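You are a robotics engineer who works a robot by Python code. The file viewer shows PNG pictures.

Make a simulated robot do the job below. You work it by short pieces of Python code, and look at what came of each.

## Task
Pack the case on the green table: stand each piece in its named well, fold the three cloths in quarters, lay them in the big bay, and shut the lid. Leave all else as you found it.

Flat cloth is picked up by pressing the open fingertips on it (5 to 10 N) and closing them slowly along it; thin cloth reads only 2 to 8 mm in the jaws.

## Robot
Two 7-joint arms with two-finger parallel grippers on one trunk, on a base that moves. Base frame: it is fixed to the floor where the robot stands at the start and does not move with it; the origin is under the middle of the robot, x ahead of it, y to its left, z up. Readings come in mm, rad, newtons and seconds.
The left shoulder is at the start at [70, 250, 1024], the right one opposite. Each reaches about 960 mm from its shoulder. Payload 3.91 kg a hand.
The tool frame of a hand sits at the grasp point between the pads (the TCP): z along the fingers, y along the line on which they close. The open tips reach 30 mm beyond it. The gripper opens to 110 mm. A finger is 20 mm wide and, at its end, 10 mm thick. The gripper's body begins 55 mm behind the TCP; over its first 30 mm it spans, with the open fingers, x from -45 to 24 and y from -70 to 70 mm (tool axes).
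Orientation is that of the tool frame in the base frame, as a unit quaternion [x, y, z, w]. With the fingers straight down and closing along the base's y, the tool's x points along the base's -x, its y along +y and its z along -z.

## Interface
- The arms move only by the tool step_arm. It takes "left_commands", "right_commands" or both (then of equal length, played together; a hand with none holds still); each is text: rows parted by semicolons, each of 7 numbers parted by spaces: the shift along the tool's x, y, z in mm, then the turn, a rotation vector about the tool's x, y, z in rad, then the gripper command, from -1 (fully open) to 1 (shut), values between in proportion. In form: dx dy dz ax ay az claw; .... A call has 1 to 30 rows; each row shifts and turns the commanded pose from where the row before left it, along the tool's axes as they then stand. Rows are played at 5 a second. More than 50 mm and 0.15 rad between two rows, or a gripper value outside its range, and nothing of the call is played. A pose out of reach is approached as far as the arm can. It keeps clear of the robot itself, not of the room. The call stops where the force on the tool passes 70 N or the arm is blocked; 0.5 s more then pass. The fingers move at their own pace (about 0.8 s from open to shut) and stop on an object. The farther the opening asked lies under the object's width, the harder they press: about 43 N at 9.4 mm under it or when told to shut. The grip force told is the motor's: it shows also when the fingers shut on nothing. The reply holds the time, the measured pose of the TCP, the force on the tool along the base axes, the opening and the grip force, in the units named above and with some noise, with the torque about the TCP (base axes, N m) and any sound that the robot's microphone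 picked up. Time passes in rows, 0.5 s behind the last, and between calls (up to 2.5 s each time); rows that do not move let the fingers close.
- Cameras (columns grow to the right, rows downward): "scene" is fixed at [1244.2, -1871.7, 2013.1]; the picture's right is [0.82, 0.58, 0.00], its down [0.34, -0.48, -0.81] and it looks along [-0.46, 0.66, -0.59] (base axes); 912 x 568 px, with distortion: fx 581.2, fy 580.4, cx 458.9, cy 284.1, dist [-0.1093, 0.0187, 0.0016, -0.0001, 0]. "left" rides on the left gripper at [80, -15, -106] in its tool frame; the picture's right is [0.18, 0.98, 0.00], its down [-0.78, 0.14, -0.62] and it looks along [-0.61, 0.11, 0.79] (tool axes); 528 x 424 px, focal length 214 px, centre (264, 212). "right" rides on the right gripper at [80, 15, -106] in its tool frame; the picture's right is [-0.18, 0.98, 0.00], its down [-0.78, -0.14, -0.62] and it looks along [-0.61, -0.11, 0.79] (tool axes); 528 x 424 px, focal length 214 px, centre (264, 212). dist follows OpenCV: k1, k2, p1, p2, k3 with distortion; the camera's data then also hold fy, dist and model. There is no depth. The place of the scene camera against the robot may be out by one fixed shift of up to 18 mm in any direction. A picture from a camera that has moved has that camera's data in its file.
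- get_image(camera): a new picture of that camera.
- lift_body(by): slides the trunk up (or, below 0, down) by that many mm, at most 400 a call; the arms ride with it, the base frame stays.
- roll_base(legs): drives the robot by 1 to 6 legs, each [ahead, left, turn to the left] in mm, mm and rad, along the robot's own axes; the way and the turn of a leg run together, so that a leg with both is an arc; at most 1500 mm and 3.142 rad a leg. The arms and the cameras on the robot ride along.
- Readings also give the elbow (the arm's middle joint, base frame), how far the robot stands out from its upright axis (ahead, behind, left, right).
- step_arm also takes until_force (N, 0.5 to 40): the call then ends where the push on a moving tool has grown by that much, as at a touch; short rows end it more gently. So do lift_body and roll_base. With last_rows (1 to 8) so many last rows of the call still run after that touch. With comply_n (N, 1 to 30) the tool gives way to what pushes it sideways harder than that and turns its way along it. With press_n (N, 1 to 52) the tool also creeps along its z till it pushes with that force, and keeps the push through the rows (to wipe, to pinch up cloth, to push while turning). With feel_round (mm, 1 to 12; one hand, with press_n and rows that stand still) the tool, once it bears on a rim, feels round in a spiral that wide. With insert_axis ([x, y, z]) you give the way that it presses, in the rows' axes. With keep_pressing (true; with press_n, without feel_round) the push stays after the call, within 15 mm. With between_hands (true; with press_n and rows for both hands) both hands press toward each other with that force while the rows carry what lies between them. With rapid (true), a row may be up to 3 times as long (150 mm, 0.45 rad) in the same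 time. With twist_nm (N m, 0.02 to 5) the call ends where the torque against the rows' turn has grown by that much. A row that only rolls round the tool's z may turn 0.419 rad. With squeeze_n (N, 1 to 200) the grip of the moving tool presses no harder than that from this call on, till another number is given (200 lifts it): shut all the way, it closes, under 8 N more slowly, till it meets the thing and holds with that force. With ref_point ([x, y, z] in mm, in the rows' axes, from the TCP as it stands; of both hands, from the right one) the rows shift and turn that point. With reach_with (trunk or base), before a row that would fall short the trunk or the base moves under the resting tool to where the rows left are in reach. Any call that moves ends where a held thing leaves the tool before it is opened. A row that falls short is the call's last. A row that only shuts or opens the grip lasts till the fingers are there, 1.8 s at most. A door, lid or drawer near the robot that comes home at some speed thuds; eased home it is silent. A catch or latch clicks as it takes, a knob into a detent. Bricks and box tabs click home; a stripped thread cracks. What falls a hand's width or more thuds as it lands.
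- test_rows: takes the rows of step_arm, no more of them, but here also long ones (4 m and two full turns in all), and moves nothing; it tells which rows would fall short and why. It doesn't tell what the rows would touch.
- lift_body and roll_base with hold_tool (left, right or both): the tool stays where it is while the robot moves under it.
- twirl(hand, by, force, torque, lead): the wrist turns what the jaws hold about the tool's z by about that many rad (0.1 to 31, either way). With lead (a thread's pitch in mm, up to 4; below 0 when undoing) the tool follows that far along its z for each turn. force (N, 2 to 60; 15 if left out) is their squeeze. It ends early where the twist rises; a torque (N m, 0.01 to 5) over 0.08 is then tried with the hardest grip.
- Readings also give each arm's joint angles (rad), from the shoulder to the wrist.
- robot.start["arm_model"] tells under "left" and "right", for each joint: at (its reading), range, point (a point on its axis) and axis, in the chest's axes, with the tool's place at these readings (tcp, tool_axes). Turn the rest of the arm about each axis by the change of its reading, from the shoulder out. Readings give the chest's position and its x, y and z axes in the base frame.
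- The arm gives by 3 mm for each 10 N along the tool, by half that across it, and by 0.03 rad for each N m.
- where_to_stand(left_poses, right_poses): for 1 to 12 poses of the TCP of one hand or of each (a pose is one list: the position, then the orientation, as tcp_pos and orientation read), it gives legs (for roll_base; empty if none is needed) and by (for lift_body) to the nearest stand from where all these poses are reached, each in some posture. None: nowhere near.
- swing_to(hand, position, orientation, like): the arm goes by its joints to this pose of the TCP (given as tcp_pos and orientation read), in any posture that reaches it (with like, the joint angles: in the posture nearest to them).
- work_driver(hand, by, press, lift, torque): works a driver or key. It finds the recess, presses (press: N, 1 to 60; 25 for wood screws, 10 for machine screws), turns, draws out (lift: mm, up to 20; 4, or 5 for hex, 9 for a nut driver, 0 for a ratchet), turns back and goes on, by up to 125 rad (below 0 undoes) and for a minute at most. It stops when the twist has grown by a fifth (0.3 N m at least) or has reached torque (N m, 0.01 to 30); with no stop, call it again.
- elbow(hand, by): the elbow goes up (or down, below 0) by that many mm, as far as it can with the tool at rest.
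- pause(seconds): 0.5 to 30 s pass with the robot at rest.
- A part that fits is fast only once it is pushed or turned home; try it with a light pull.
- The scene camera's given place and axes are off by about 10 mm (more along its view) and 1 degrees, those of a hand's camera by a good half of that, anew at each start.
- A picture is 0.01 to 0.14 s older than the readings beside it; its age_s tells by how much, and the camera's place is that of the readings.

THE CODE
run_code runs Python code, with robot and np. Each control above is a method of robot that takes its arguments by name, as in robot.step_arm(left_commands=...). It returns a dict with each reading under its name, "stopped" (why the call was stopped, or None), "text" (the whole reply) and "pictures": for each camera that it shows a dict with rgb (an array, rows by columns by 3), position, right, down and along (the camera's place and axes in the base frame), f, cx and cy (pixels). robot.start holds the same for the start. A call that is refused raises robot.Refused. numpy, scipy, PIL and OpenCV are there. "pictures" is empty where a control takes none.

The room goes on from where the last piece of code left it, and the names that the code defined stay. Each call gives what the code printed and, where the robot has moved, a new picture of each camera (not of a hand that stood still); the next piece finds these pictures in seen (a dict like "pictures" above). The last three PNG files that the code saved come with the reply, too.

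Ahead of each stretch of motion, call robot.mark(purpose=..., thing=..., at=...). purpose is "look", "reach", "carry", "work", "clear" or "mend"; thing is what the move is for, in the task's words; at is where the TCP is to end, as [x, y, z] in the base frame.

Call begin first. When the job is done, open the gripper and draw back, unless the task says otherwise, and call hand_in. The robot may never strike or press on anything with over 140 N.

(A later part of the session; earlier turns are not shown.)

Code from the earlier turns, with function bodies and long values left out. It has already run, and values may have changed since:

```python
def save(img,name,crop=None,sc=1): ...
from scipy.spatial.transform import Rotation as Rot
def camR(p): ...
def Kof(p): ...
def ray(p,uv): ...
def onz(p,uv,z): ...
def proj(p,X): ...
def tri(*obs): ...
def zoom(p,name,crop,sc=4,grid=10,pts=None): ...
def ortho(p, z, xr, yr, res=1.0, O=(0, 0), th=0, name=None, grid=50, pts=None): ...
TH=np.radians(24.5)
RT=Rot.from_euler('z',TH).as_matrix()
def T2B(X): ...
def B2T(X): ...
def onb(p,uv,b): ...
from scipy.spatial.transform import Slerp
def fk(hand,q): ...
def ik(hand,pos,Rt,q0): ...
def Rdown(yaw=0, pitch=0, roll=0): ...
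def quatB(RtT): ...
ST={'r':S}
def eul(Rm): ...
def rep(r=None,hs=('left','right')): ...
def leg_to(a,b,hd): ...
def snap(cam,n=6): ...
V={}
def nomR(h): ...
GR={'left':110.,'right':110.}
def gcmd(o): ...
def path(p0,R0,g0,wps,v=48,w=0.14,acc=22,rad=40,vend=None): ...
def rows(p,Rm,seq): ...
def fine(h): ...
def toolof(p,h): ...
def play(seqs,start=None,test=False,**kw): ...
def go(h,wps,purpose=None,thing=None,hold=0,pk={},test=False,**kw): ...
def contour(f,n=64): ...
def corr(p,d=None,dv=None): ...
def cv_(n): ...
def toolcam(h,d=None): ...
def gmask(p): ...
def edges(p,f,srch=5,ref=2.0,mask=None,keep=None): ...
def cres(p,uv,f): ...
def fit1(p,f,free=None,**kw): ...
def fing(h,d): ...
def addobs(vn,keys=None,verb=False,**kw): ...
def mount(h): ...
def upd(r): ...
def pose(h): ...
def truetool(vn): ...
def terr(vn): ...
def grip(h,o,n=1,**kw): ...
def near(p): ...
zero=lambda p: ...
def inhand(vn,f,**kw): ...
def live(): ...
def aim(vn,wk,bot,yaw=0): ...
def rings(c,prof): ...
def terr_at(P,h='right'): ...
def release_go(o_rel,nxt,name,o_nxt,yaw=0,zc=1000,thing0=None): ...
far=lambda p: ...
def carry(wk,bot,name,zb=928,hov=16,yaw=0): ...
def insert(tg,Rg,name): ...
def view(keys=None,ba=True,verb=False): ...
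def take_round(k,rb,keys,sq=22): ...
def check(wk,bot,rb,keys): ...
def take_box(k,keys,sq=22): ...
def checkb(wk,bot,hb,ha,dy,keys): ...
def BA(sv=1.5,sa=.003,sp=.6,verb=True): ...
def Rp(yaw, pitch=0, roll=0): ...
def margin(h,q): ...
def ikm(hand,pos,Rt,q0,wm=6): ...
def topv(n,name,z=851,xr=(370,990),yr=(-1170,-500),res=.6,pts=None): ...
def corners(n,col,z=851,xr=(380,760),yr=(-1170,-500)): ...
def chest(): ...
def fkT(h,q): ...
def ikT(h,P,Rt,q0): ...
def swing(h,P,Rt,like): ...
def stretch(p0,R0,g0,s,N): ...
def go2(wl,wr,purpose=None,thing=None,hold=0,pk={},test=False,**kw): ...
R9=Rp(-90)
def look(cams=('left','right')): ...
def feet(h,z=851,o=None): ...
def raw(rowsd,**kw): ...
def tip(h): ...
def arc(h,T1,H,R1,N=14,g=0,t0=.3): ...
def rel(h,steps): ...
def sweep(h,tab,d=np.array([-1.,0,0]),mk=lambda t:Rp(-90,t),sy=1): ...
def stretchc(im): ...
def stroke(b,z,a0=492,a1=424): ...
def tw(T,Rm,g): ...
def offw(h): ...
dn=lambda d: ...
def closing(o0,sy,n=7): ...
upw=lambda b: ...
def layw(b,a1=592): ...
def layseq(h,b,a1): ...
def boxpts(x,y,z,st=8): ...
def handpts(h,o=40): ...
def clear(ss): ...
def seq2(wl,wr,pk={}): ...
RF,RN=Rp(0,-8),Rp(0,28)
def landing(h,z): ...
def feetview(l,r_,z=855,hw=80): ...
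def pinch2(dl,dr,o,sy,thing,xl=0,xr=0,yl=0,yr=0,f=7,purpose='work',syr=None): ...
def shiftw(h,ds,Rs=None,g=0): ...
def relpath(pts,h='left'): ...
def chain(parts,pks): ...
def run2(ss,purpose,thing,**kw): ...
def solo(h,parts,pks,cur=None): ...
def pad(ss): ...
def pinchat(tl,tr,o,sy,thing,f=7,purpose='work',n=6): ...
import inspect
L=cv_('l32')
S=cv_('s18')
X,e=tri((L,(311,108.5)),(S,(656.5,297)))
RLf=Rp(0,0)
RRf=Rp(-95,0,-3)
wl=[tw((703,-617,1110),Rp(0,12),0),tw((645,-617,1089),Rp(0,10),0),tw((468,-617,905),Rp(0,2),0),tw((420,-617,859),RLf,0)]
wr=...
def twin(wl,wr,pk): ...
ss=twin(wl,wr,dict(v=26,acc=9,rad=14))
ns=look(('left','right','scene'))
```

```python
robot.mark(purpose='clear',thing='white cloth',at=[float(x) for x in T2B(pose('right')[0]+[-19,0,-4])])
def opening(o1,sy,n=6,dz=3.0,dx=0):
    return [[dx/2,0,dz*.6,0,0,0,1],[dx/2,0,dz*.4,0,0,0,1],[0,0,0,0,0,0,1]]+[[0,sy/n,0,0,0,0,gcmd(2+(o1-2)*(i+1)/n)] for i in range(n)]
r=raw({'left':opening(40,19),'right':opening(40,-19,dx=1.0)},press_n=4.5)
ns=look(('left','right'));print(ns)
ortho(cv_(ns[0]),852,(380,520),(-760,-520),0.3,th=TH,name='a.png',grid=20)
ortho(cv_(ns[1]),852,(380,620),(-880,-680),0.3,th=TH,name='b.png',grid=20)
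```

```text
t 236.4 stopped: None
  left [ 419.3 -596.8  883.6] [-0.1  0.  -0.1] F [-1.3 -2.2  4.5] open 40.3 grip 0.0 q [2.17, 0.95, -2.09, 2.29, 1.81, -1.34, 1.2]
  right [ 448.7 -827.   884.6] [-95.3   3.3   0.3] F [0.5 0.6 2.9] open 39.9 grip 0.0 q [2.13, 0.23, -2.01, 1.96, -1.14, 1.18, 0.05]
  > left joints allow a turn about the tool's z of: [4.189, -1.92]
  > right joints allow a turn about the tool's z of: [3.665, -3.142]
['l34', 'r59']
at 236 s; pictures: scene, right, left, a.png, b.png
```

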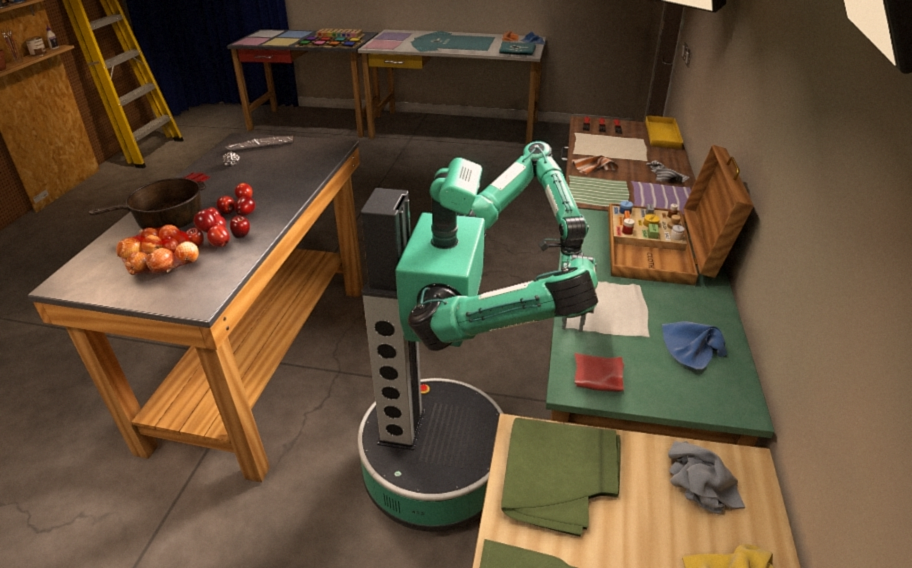

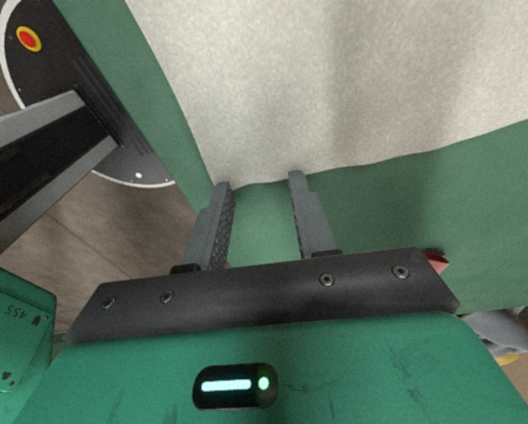

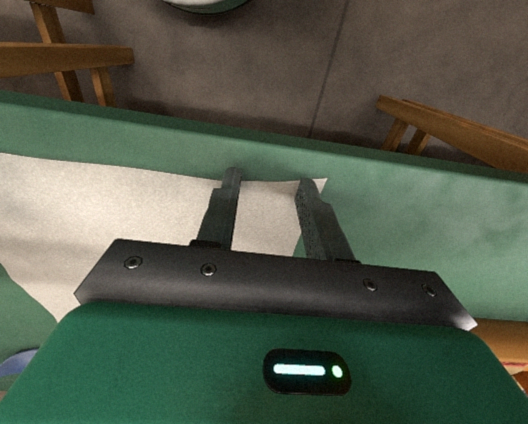

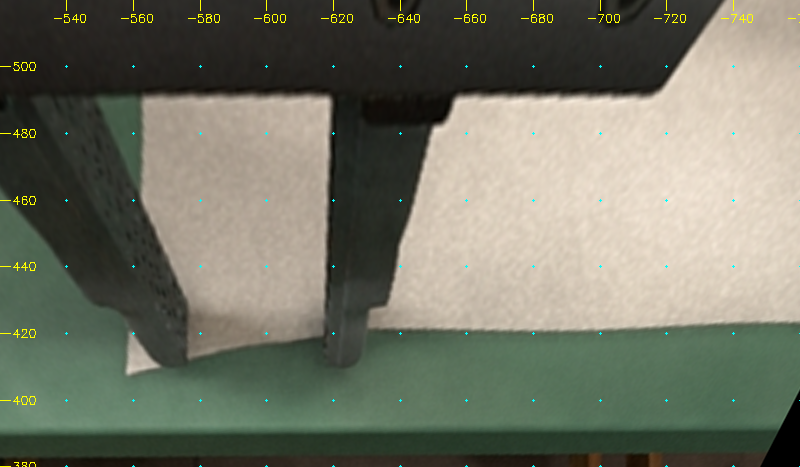

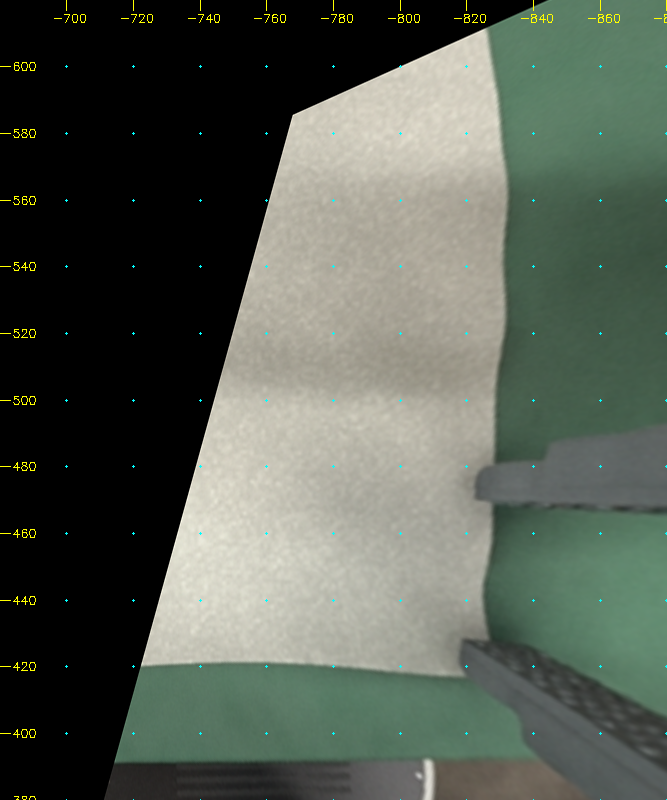

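```python
wl=[tw((430,-596,885),Rp(-12,0),40),tw((541.5,-585,885),R9,40)]
wr=[tw((455,-824,885),Rp(-94,0),40),tw((550,-808,885),R9,40)]
ss=seq2(wl,wr,dict(v=44,acc=18,rad=20,w=0.145));print(len(ss['left']),clear(ss));play(ss,test=True)
r=run2(ss,'reach','white cloth')
ns=look(('left','right','scene'));print(ns)
ortho(cv_(ns[0]),852,(380,720),(-700,-500),0.4,th=TH,name='a.png',grid=20,pts=landing('left',852)[0])
ortho(cv_(ns[1]),852,(380,720),(-880,-600),0.4,th=TH,name='b.png',grid=20,pts=landing('right',852)[0])
ortho(cv_(ns[2]),853,(380,800),(-950,-450),0.6,th=TH,name='c.png')
```

```text
13 [50 47 44 42 44 48 57 66 71 74 76 76 76]
every row is in reach
t 239.5 stopped: None
  left [ 541.4 -583.7  914.4] [-90.1  -0.1   0.2] F [-1.1 -0.2  0.2] open 40.5 grip 0.0 q [2.02, 0.85, -1.92, 1.91, 1.83, -1.47, -0.6]
  right [ 549.8 -807.9  914.6] [-90.1  -0.1  -0.1] F [ 0.1 -0.6  0.1] open 39.9 grip 0.0 q [2.06, 0.21, -1.97, 1.65, -1.1, 1.28, -0.28]
  > left joints allow a turn about the tool's z of: [2.443, -3.665]
  > right joints allow a turn about the tool's z of: [3.665, -2.793]
['l35', 'r60', 's20']
at 239 s; pictures: scene, right, left, a.png, b.png, c.png
```

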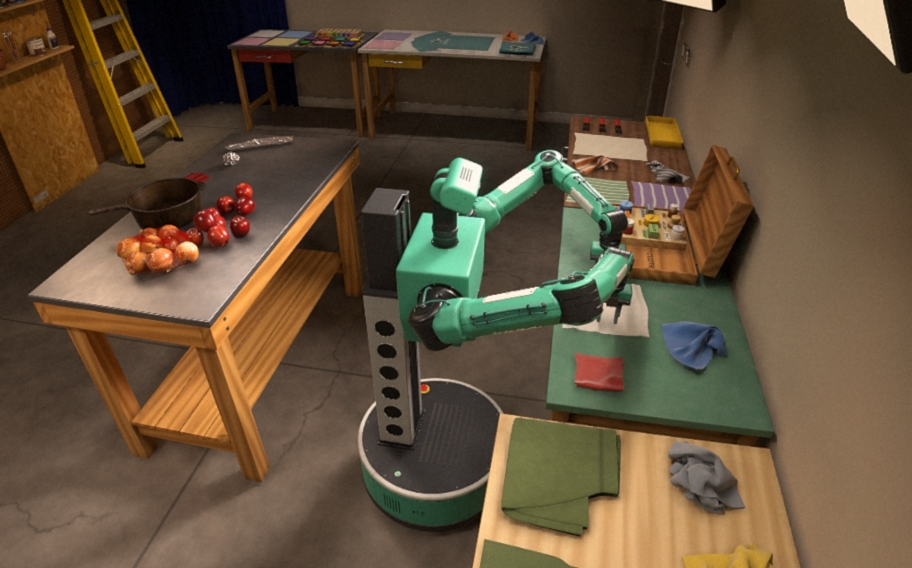

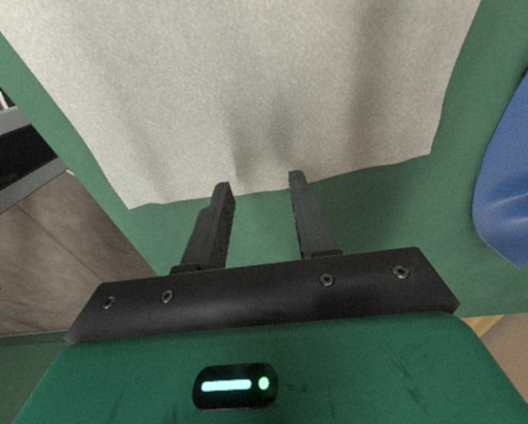

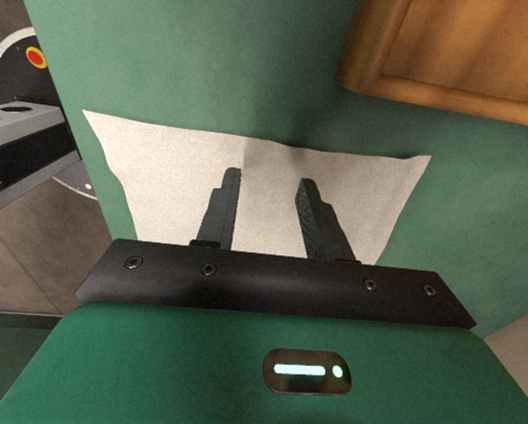

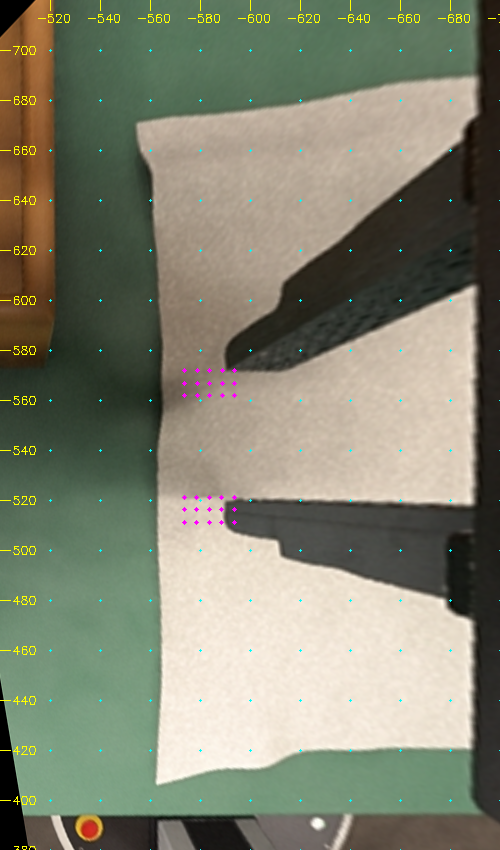

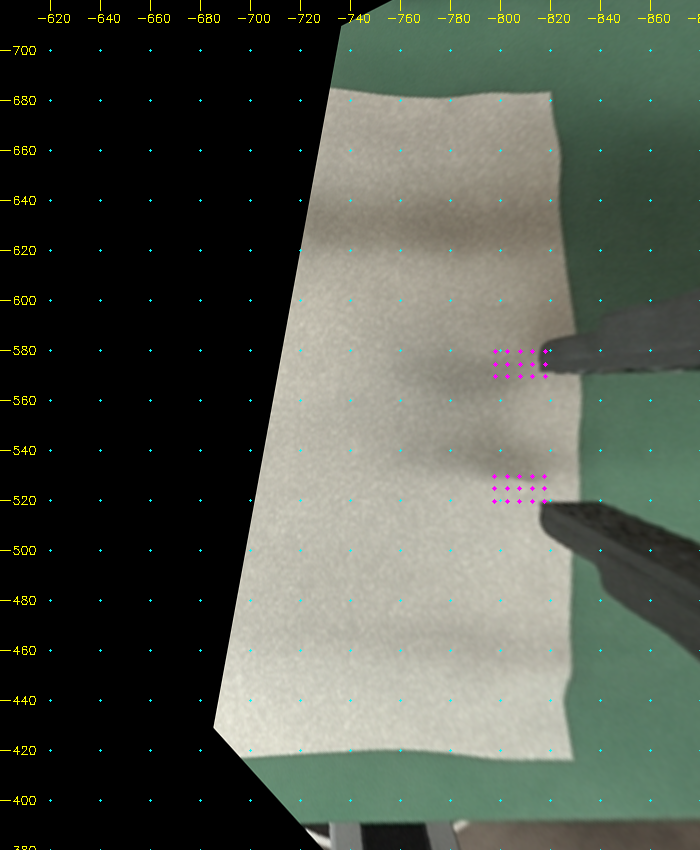

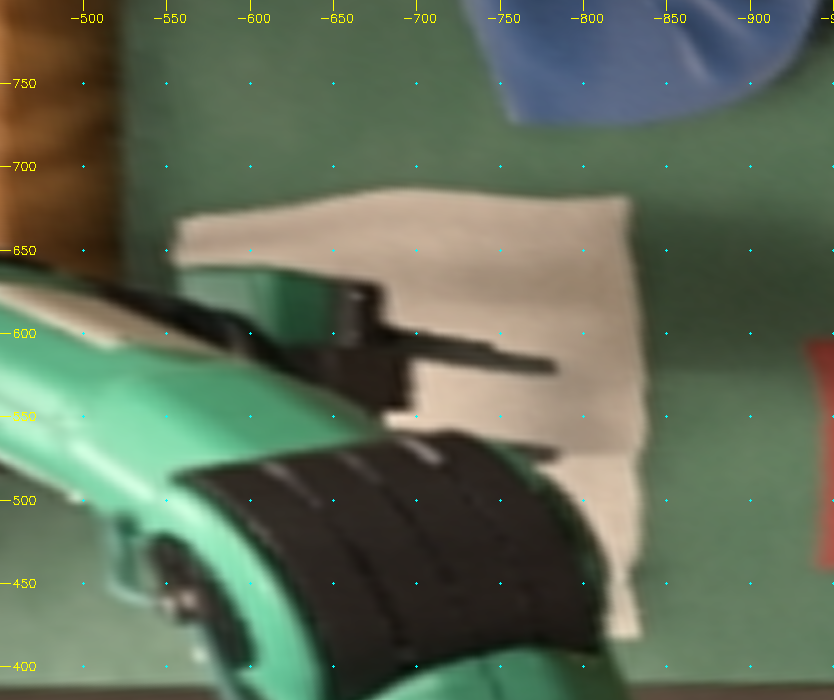

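```python
r=pinchat(((542,-585.5,854),R9),((550,-809,854),R9),40,{'left':20,'right':20},'white cloth',f=7,purpose='work',n=6)
ns=look(('left','right'));print(ns)
ortho(cv_(ns[0]),852,(380,720),(-700,-500),0.4,th=TH,name='a.png',grid=20)
ortho(cv_(ns[1]),852,(380,720),(-880,-600),0.4,th=TH,name='b.png',grid=20)
print(r['text'][:1500])
```

```text
t 241.0 stopped: None
  left [ 542.8 -585.9  884.2] [-89.9  -0.1   0. ] F [-2.5  0.9  7.9] open 40.5 grip 0.1 q [1.96, 0.85, -1.93, 1.91, 1.79, -1.43, -0.59]
  right [ 550.2 -808.9  883.9] [-89.7  -0.1   0.1] F [ 0.6 -0.4  7.5] open 39.7 grip 0.1 q [2.01, 0.21, -1.99, 1.66, -1.15, 1.24, -0.27]
  > left joints allow a turn about the tool's z of: [2.443, -3.665]
  > right joints allow a turn about the tool's z of: [3.665, -2.793]
t 242.8 stopped: None
  left [ 561.8 -586.2  884.3] [-89.9   0.   -0.1] F [-3.2 -0.5  7.3] open 2.3 grip 42.0 q [1.94, 0.82, -1.92, 1.85, 1.79, -1.44, -0.62]
  right [ 569.2 -808.6  883.8] [-89.7  -0.   -0. ] F [-2.4 -0.4  7.1] open 2.3 grip 31.4 q [2.0, 0.2, -1.99, 1.59, -1.15, 1.26, -0.32]
  > left joints allow a turn about the tool's z of: [2.269, -3.84]
  > right joints allow a turn about the tool's z of: [3.665, -2.618]
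['l36', 'r61']
time_s: 242.8
left_tcp_pos: [754.1, -301.0, 884.7]
left_orientation: [0.541, 0.841, -0.001, 0.0]
left_contact_force: [-2.7, -1.8, 7.3]
left_moment: [0.15, -0.07, 0.02]
left_opening: 2.3
left_finger_force: 42.0
left_joint angles: [1.941, 0.822, -1.92, 1.847, 1.791, -1.436, -0.623]
left_elbow: [422.9, -137.9, 1121.9]
right_tcp_pos: [853.0, -499.3, 883.6]
right_orientation: [0.539, 0.842, 0.0, 0.0]
right_contact_force: [-2.0, -1.4, 7.1]
right_moment: [0.0, 0.01, -0.03]
right_opening: 2.3
right_finger_force: 31.4
right_joint angles: [1.995, 0.201, -1.988, 1.593, -1.145, 1.26, -0.319]
right_elbow: [872.0, -855.9, 1180.0]
left joints allow a turn about the tool's z of: [2.269, -3.84]
right joints allow a turn about the tool's z of: [3.665, -2.618]
trunk travel left (down, up): [-459.0, 481.0]
robot x, y, heading: [347.1, -761.0, 0.447]
stands out: [630.0, 290.0, 610.0, 380.0]
chest position: [348.3, -760.3, 1024.3]
chest axes: [[0.9023, 0.431, -0.0026], [-0.431, 0.9023, -0.0008], [0.002, 0.0018, 1.0]]
at 243 s; pictures: scene, right, left, a.png, b.png
```

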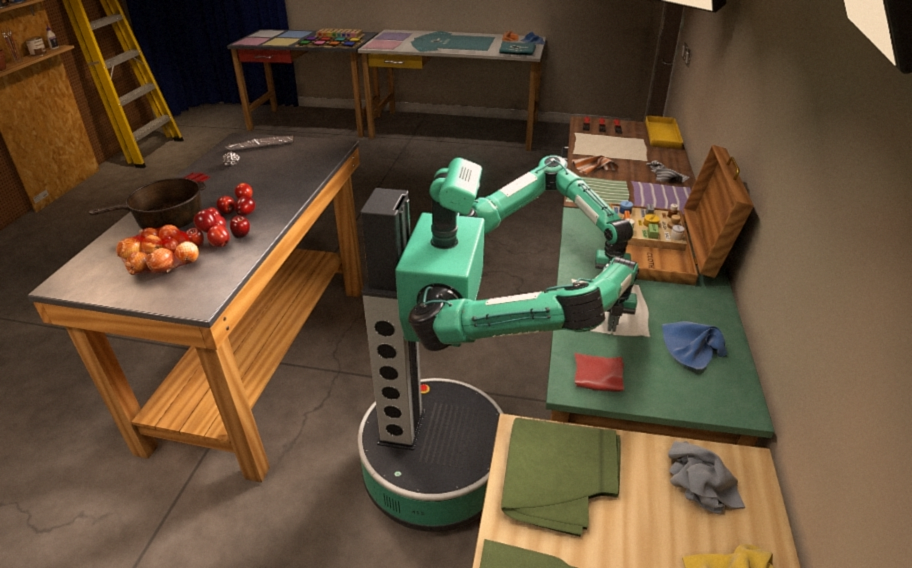

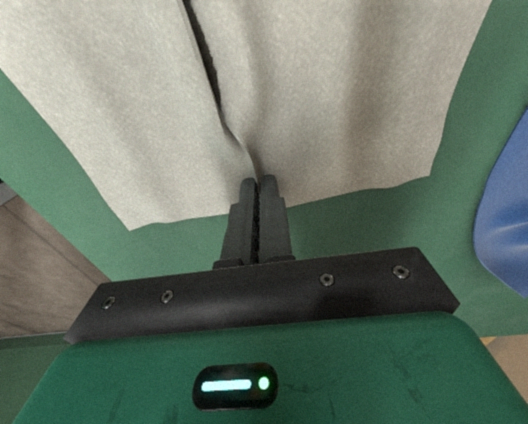

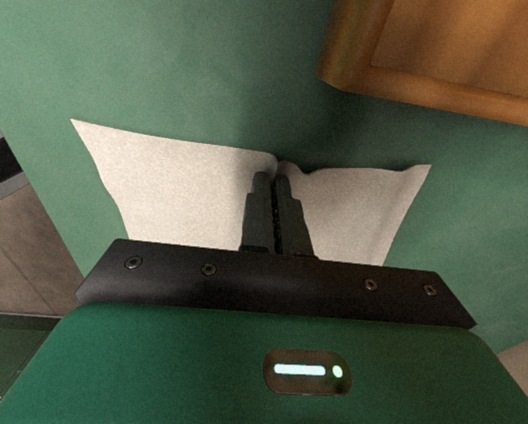

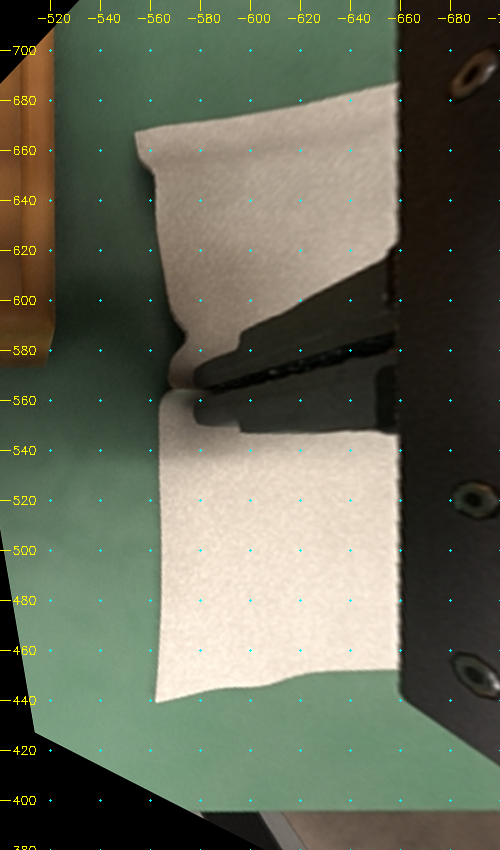

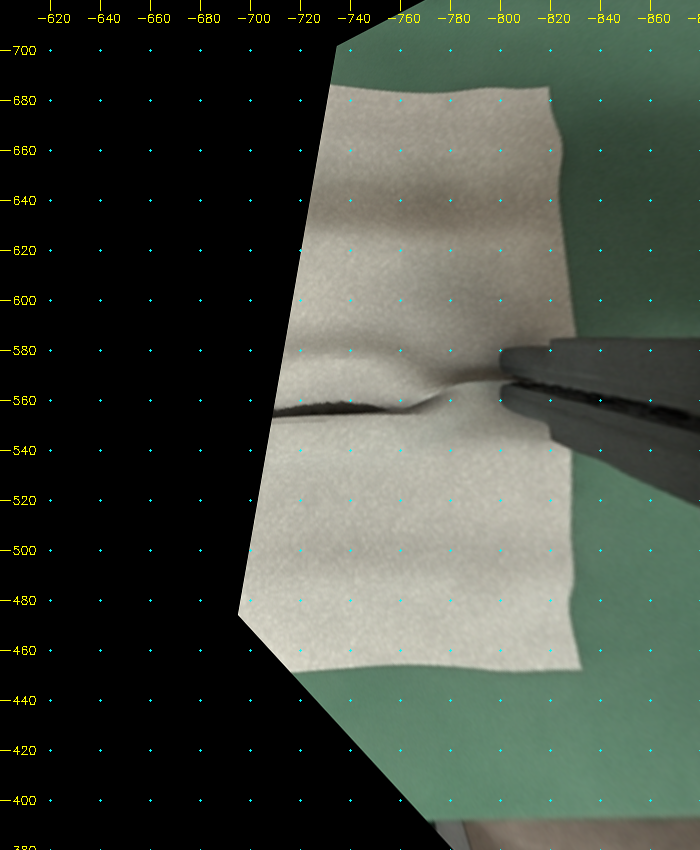

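```python
for b in (-697,-500):
    for z in (855,990):
        r_=robot.where_to_stand(left_poses=[[*T2B(tw((543,b,z),RF,0)[0]),*quatB(RF)]],right_poses=[[*T2B(tw((436,b,z),RN,0)[0]),*quatB(RN)]])
        print(b,z,r_['text'].replace('\n',' ')[:200])
```

```text
-697 855 legs: [] by: -100.0
-697 990 legs: [] by: 0.0
-500 855 legs: [[0.0, 75.0, 0.0]] by: 0.0
-500 990 legs: [[0.0, 75.0, 0.0]] by: 0.0
at 243 s; pictures: scene
```

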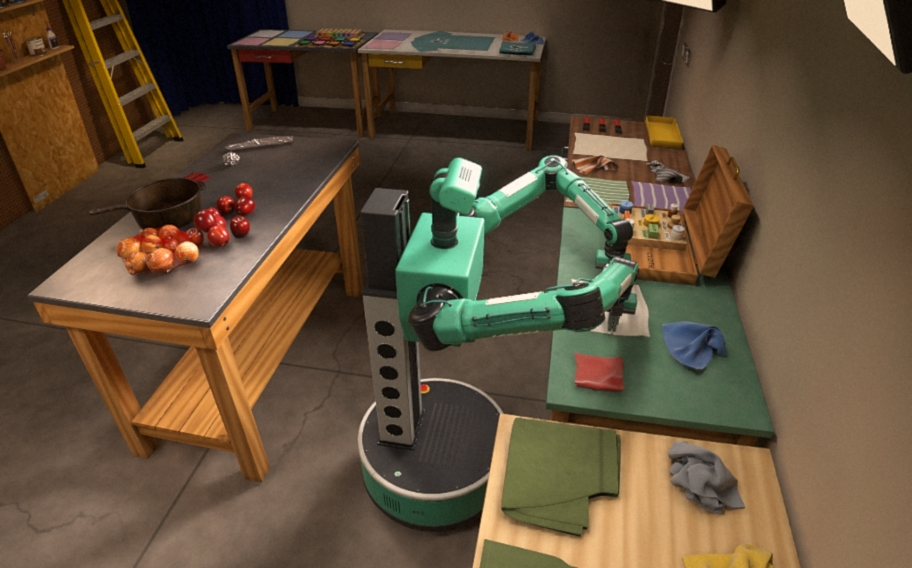

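```python
def wts(l=None,r=None):
    kw={}
    if l: kw['left_poses']=[[*map(float,T2B(tw(T,Rm,0)[0])),*map(float,quatB(Rm))] for T,Rm in l]
    if r: kw['right_poses']=[[*map(float,T2B(tw(T,Rm,0)[0])),*map(float,quatB(Rm))] for T,Rm in r]
    x=robot.where_to_stand(**kw);return x.get('legs'),x.get('by')
for pitch in (28,18):
  for a in (436,460,482):
    print(pitch,a,[ (b,wts(r=[((a,b,856),Rp(0,pitch))])) for b in (-700,-620,-550,-500)])
```

```text
28 436 [(-700, ([], 0.0)), (-620, ([], 0.0)), (-550, ([], 0.0)), (-500, ([[0.0, 75.0, 0.0]], 0.0))]
28 460 [(-700, ([], 0.0)), (-620, ([], 0.0)), (-550, ([], 0.0)), (-500, ([[0.0, 75.0, 0.0]], 0.0))]
28 482 [(-700, ([], 0.0)), (-620, ([], 0.0)), (-550, ([], 0.0)), (-500, ([[0.0, 75.0, 0.0]], 0.0))]
18 436 [(-700, ([], 0.0)), (-620, ([], 0.0)), (-550, ([], 0.0)), (-500, ([[0.0, 75.0, 0.0]], 0.0))]
18 460 [(-700, ([], 0.0)), (-620, ([], 0.0)), (-550, ([], 0.0)), (-500, ([[0.0, 75.0, 0.0]], 0.0))]
18 482 [(-700, ([], 0.0)), (-620, ([], 0.0)), (-550, ([[0.0, 75.0, 0.0]], 0.0)), (-500, ([[0.0, 75.0, 0.0]], 0.0))]
at 243 s; pictures: scene
```

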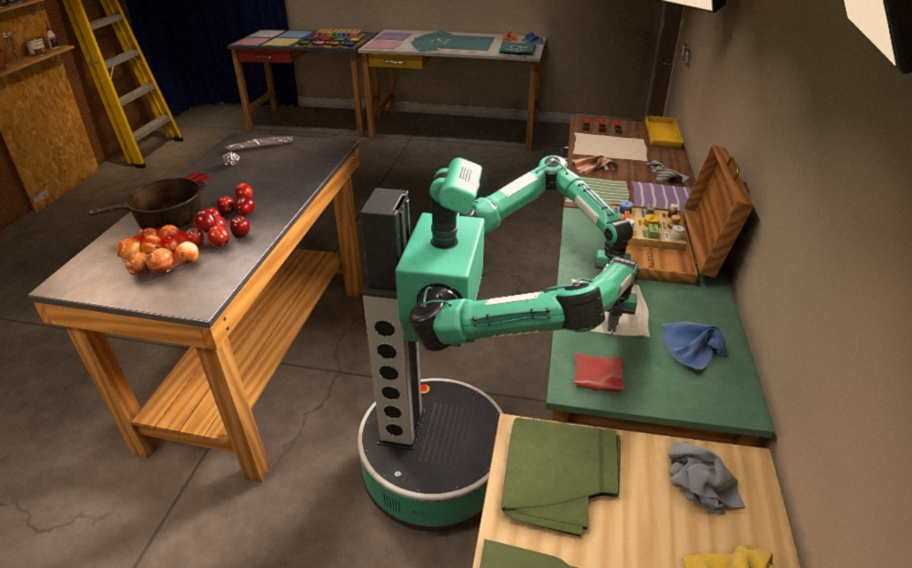

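```python
for a in (436,460):
    print(a,[(b,wts(r=[((a,b,860),RN)])) for b in (-540,-530,-520,-510)])
    print('   left',[(b,wts(l=[((a+104,b,856),RF)])) for b in (-700,-620,-530)])
    print('   both',[(b,wts(l=[((a+104,b,856),RF)],r=[((a,b,856),RN)])) for b in (-720,-700,-620,-540)])
q=ST['r']['right_joint angles']
for b in (-700,-620,-540,-500):
    o=ikT('right',T2B(tw((436,b,860),RN,0)[0]),RT@RN,q) 
    print(b,o)
print([(j['range']) for j in robot.start['arm_model']['right']['joints']] if 'joints' in robot.start['arm_model']['right'] else robot.start['arm_model']['right'].keys())
```

```text
436 [(-540, ([[0.0, 75.0, 0.0]], 0.0)), (-530, ([[0.0, 75.0, 0.0]], 0.0)), (-520, ([[0.0, 75.0, 0.0]], 0.0)), (-510, ([[0.0, 75.0, 0.0]], 0.0))]
   left [(-700, ([], -100.0)), (-620, ([], 0.0)), (-530, ([], 0.0))]
   both [(-720, ([[-75.0, 0.0, 0.0]], 0.0)), (-700, ([], -100.0)), (-620, ([], 0.0)), (-540, ([[0.0, 75.0, 0.0]], 0.0))]
460 [(-540, ([], 0.0)), (-530, ([[0.0, 75.0, 0.0]], 0.0)), (-520, ([[0.0, 75.0, 0.0]], 0.0)), (-510, ([[0.0, 75.0, 0.0]], 0.0))]
   left [(-700, ([], -100.0)), (-620, ([], 0.0)), (-530, ([], 0.0))]
   both [(-720, ([[75.0, 0.0, 0.0]], 0.0)), (-700, ([], -100.0)), (-620, ([], 0.0)), (-540, ([], 0.0))]
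-700 (array([ 1.6, -0.4, -1.6,  0.8, -1.9,  1.2, -2.3]), np.float64(57.37135809806252))
-620 (array([ 1.6, -0.4, -1.6,  0.9, -1.9,  1.1, -2.2]), np.float64(107.92047969117739))
-540 (array([ 1.6, -0.4, -1.6,  1. , -2. ,  1.1, -2.1]), np.float64(163.32560475288793))
-500 (array([ 1.6, -0.4, -1.6,  1.1, -2. ,  1. , -2. ]), np.float64(192.43807919515848))
dict_keys(['at', 'range', 'point', 'axis', 'slides', 'tcp', 'tool_axes'])
at 243 s; pictures: scene
```

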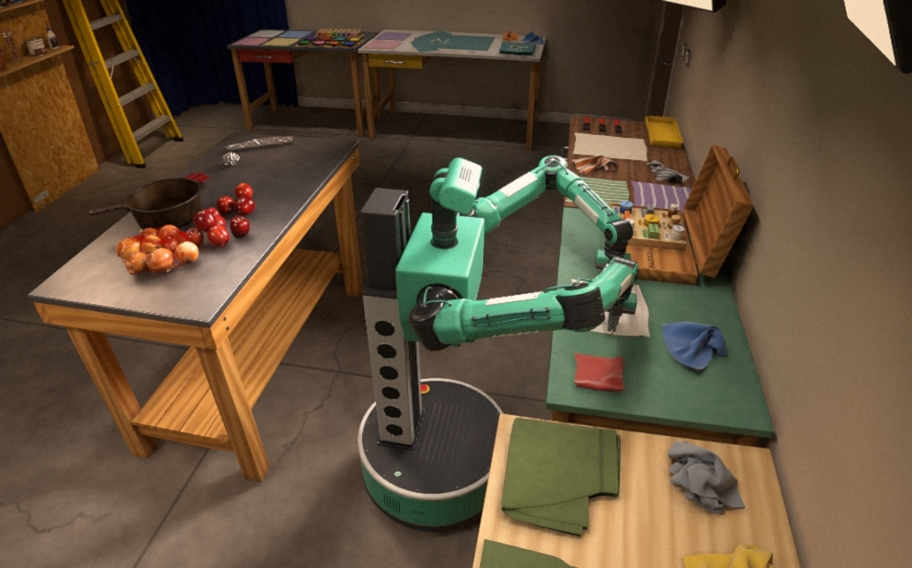

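```python
print(robot.start['arm_model']['right']['range'])
q=ST['r']['right_joint angles']
for a in (436,476):
  for b in (-700,-620,-540,-500,-460):
    o=ikT('right',tw((a,b,860),RN,0)[0],RN,q) 
    print(a,b,np.round(o[0],2).tolist(),round(o[1],1))
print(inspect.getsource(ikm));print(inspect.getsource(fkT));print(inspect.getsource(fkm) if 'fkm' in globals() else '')
```

```text
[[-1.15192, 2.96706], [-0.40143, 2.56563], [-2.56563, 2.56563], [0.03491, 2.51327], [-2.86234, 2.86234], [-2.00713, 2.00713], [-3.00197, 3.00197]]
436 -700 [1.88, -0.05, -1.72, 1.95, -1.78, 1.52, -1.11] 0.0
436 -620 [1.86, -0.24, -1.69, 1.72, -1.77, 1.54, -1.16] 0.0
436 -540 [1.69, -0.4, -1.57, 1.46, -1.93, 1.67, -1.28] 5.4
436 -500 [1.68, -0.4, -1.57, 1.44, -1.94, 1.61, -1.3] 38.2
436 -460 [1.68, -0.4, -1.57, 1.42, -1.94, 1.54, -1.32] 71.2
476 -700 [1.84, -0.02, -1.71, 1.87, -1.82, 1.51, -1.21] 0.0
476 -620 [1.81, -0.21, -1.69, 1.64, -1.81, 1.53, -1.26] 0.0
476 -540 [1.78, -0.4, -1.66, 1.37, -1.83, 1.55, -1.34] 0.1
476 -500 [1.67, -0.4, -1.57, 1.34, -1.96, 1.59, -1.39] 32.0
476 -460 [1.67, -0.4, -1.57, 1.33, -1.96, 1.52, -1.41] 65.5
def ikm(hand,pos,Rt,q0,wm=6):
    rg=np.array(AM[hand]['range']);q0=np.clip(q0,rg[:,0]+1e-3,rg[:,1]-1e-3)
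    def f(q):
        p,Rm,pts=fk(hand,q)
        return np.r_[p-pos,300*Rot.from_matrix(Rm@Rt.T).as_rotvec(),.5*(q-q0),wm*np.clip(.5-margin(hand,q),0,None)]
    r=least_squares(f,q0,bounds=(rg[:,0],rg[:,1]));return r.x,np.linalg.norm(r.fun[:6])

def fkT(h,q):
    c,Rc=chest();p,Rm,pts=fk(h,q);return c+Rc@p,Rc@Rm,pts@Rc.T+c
at 243 s; pictures: none, as the robot has not moved
```

```python
wl=[tw((556,-587,890),R9,0),tw((490,-597,975),R9,0),tw((420,-603,990),R9,0)]
wr=[tw((562,-810,890),R9,0),tw((492,-820,975),R9,0),tw((420,-826,990),R9,0)]
ss=twin(wl,wr,dict(v=30,acc=10,rad=35));print(len(ss['left']),clear(ss))
r=run2(ss,'work','white cloth')
ns=look(('left','right','scene'));print(ns)
zoom(V[ns[2]],'a.png',(520,230,700,400),5,20)
```

```text
10 [76 76 76 76 76 76 76 76 76 76]
t 245.2 stopped: None
  left [ 421.  -602.4 1017.2] [-89.9  -0.3  -0.2] F [-1.1 -0.6 -0.3] open 2.3 grip 41.3 q [2.23, 0.94, -1.78, 2.16, 2.07, -1.64, -0.39]
  right [ 420.5 -825.7 1016.4] [-90.    0.    0.4] F [ 0.2 -0.5 -0.1] open 2.3 grip 31.4 q [2.29, 0.32, -1.81, 1.95, -0.94, 1.36, -0.07]
  > left joints allow a turn about the tool's z of: [2.618, -3.665]
  > right joints allow a turn about the tool's z of: [3.84, -3.142]
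['l37', 'r62', 's21']
at 245 s; pictures: scene, right, left, a.png
```

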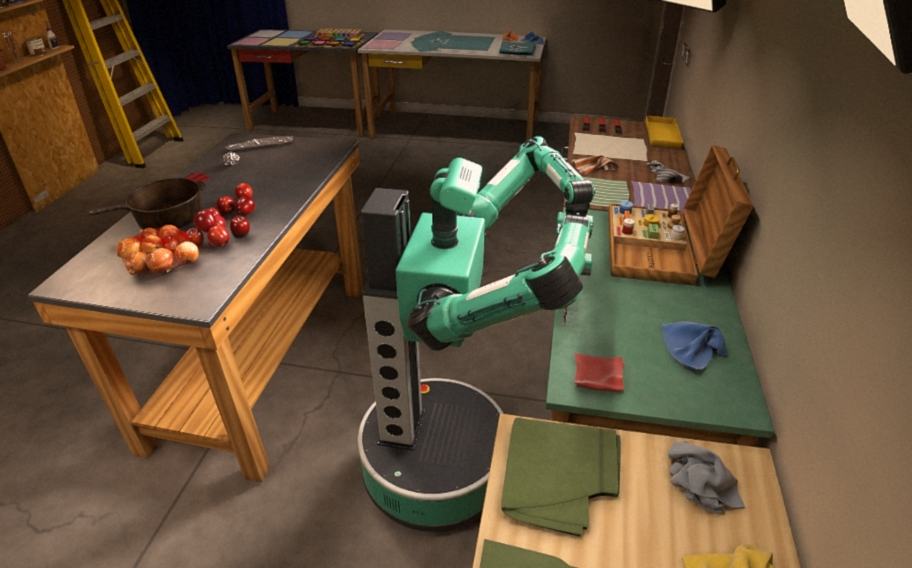

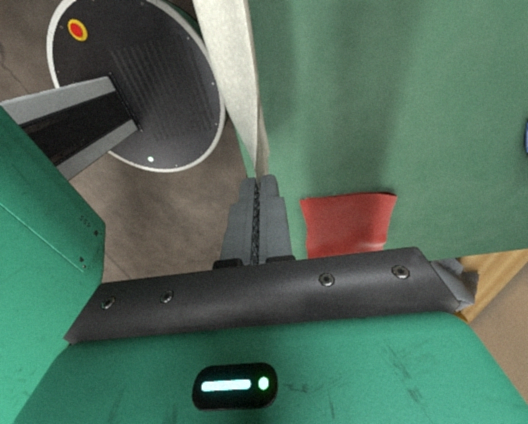

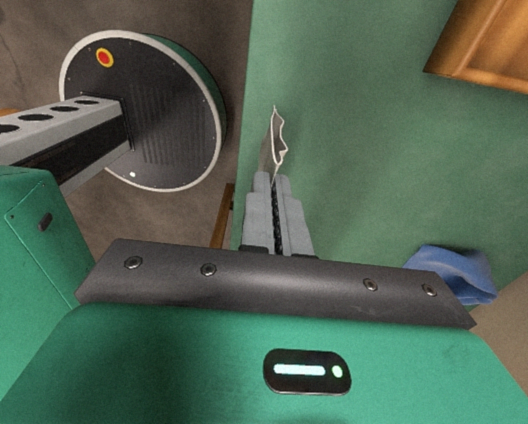

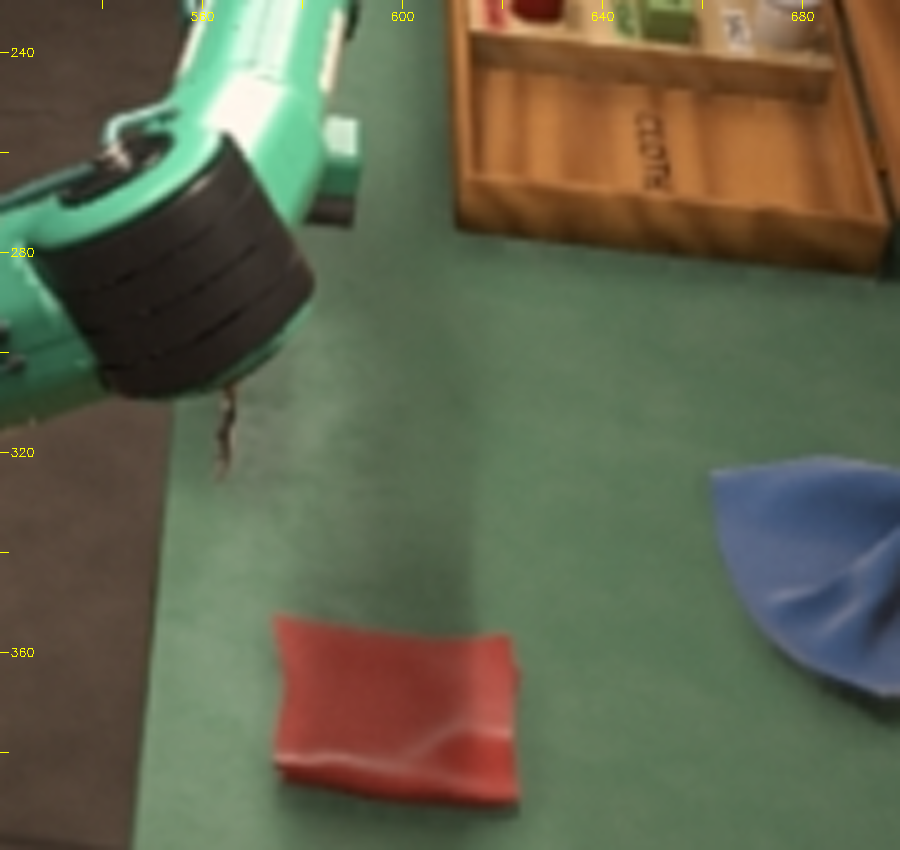

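```python
ss={'left':layseq('left',-603,550),'right':layseq('right',-826,550)}
ss=pad(ss);print(len(ss['left']),clear(ss))
r=run2(ss,'work','white cloth')
ns=look(('left','right','scene'));print(ns)
ortho(cv_(ns[0]),853,(380,640),(-740,-520),0.35,th=TH,name='a.png',grid=20)
ortho(cv_(ns[1]),853,(380,640),(-900,-640),0.35,th=TH,name='b.png',grid=20)
ortho(cv_(ns[2]),853,(380,800),(-950,-450),0.6,th=TH,name='c.png')
```

```text
17 [76 76 76 76 76 76 76 76 76 76 76 76 76 76 76 76 76]
t 249.4 stopped: None
  left [ 566.7 -603.5  963.8] [-90.    0.2 -12. ] F [-1.1 -0.2  0.2] open 37.0 grip 0.1 q [2.02, 0.71, -1.87, 1.65, 2.06, -1.68, -0.7]
  right [ 565.9 -826.5  963. ] [-89.9  -0.1 -12.1] F [-0.2 -0.5  0. ] open 37.0 grip 0.1 q [2.04, 0.23, -1.9, 1.46, -0.91, 1.51, -0.46]
  > left joints allow a turn about the tool's z of: [2.269, -4.014]
  > right joints allow a turn about the tool's z of: [3.84, -2.618]
['l38', 'r63', 's22']
at 249 s; pictures: scene, right, left, a.png, b.png, c.png
```

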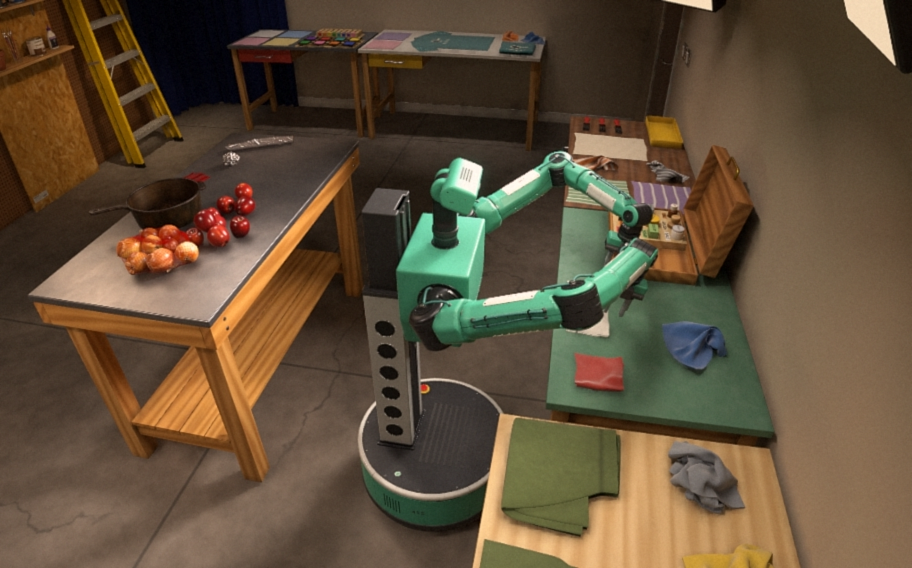

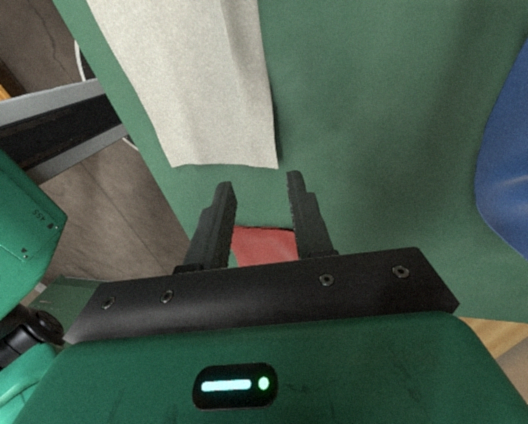

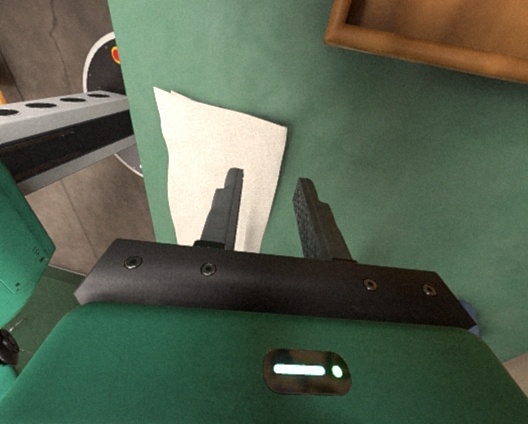

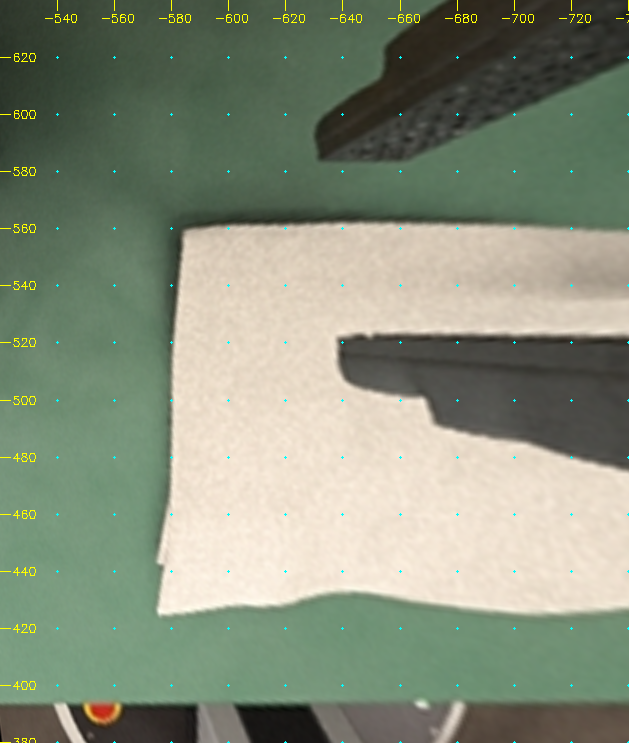

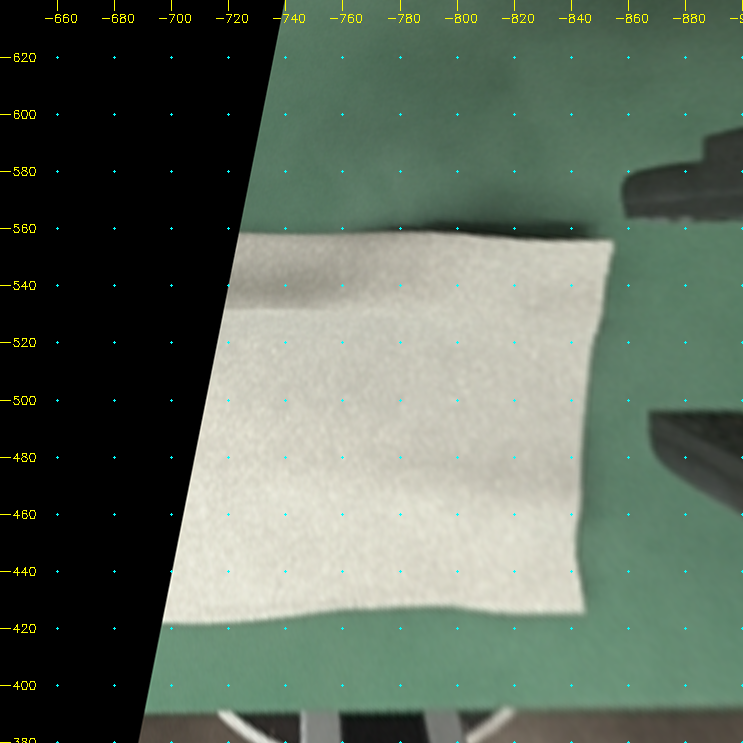

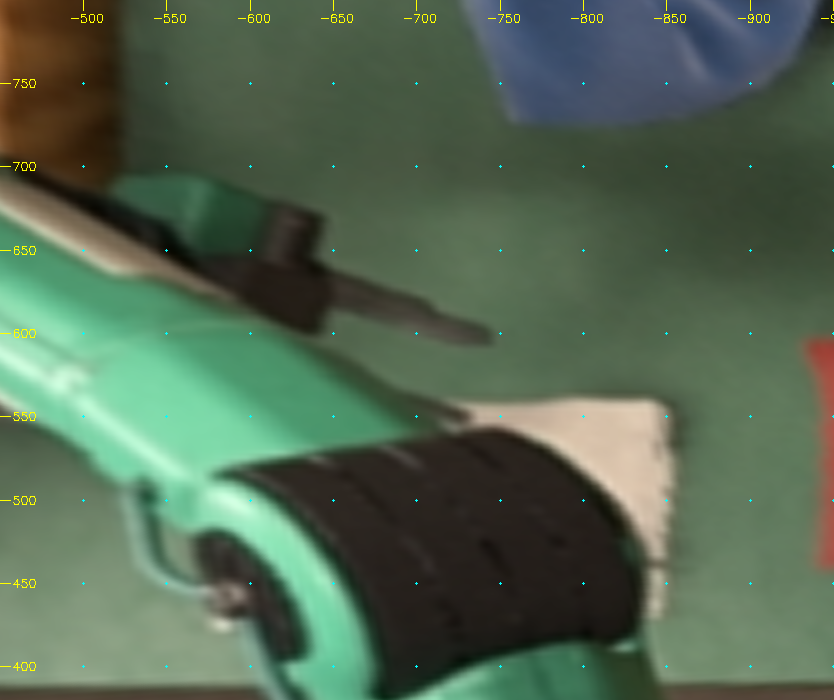

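```python
TF=np.array([546,-715,856.5]);TN=np.array([446,-711,859.])
wl=[tw((575,-610,930),Rp(-45,-12),42),tw((566,-660,912),Rp(-8,-10),46),tw(TF-RF[:,2]*28,RF,46)]
wr=[tw((490,-815,930),Rp(-50,8),42),tw((436,-760,908),Rp(-8,24),46),tw(TN-RN[:,2]*28,RN,46)]
ss=seq2(wl,wr,dict(v=44,acc=18,rad=30,w=0.145));print(len(ss['left']),clear(ss));play(ss,test=True)
```

```text
14 [73 62 40 45 63 71 81 79 64 55 43 41 46 46]
every row is in reach
at 249 s; pictures: scene
```

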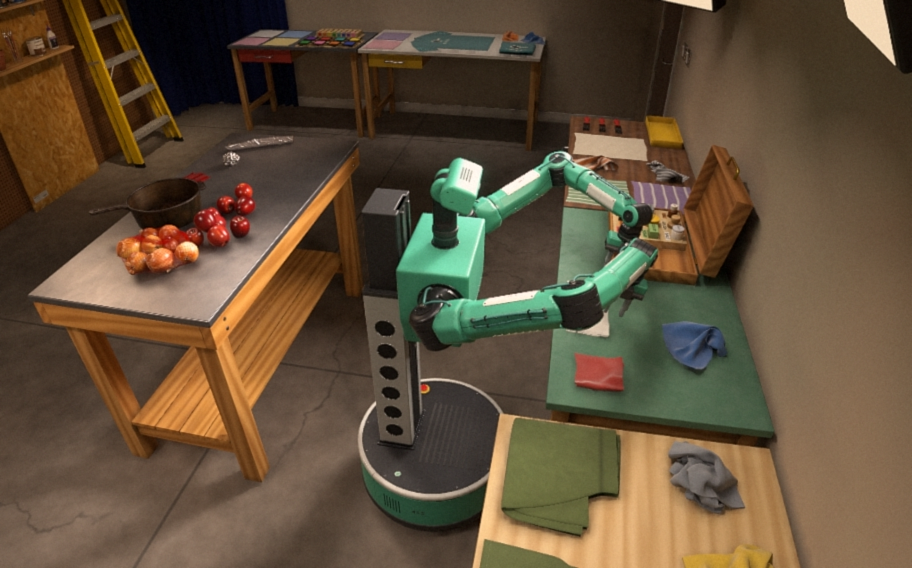

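```python
r=run2(ss,'reach','white cloth')
ns=look(('left','right'));print(ns)
ortho(cv_(ns[0]),853,(380,640),(-880,-540),0.4,th=TH,name='a.png',grid=20,pts=landing('left',855)[0])
ortho(cv_(ns[1]),853,(380,640),(-880,-540),0.4,th=TH,name='b.png',grid=20,pts=landing('right',855)[0])
```

```text
t 252.7 stopped: None
  left [ 553.9 -715.9  913.4] [ 0.  -8.2  0.1] F [-0.9 -0.6  0.2] open 46.2 grip 0.0 q [2.11, 0.46, -2.09, 1.72, 2.15, -1.35, 1.01]
  right [ 419.2 -709.9  910.1] [ 0.  27.9 -0.6] F [ 0.1 -0.3  0.3] open 46.2 grip 0.1 q [2.15, -0.07, -1.84, 1.98, -1.59, 1.3, -1.09]
  > left joints allow a turn about the tool's z of: [4.189, -2.269]
  > right joints allow a turn about the tool's z of: [4.014, -1.92]
['l39', 'r64']
at 253 s; pictures: scene, right, left, a.png, b.png
```

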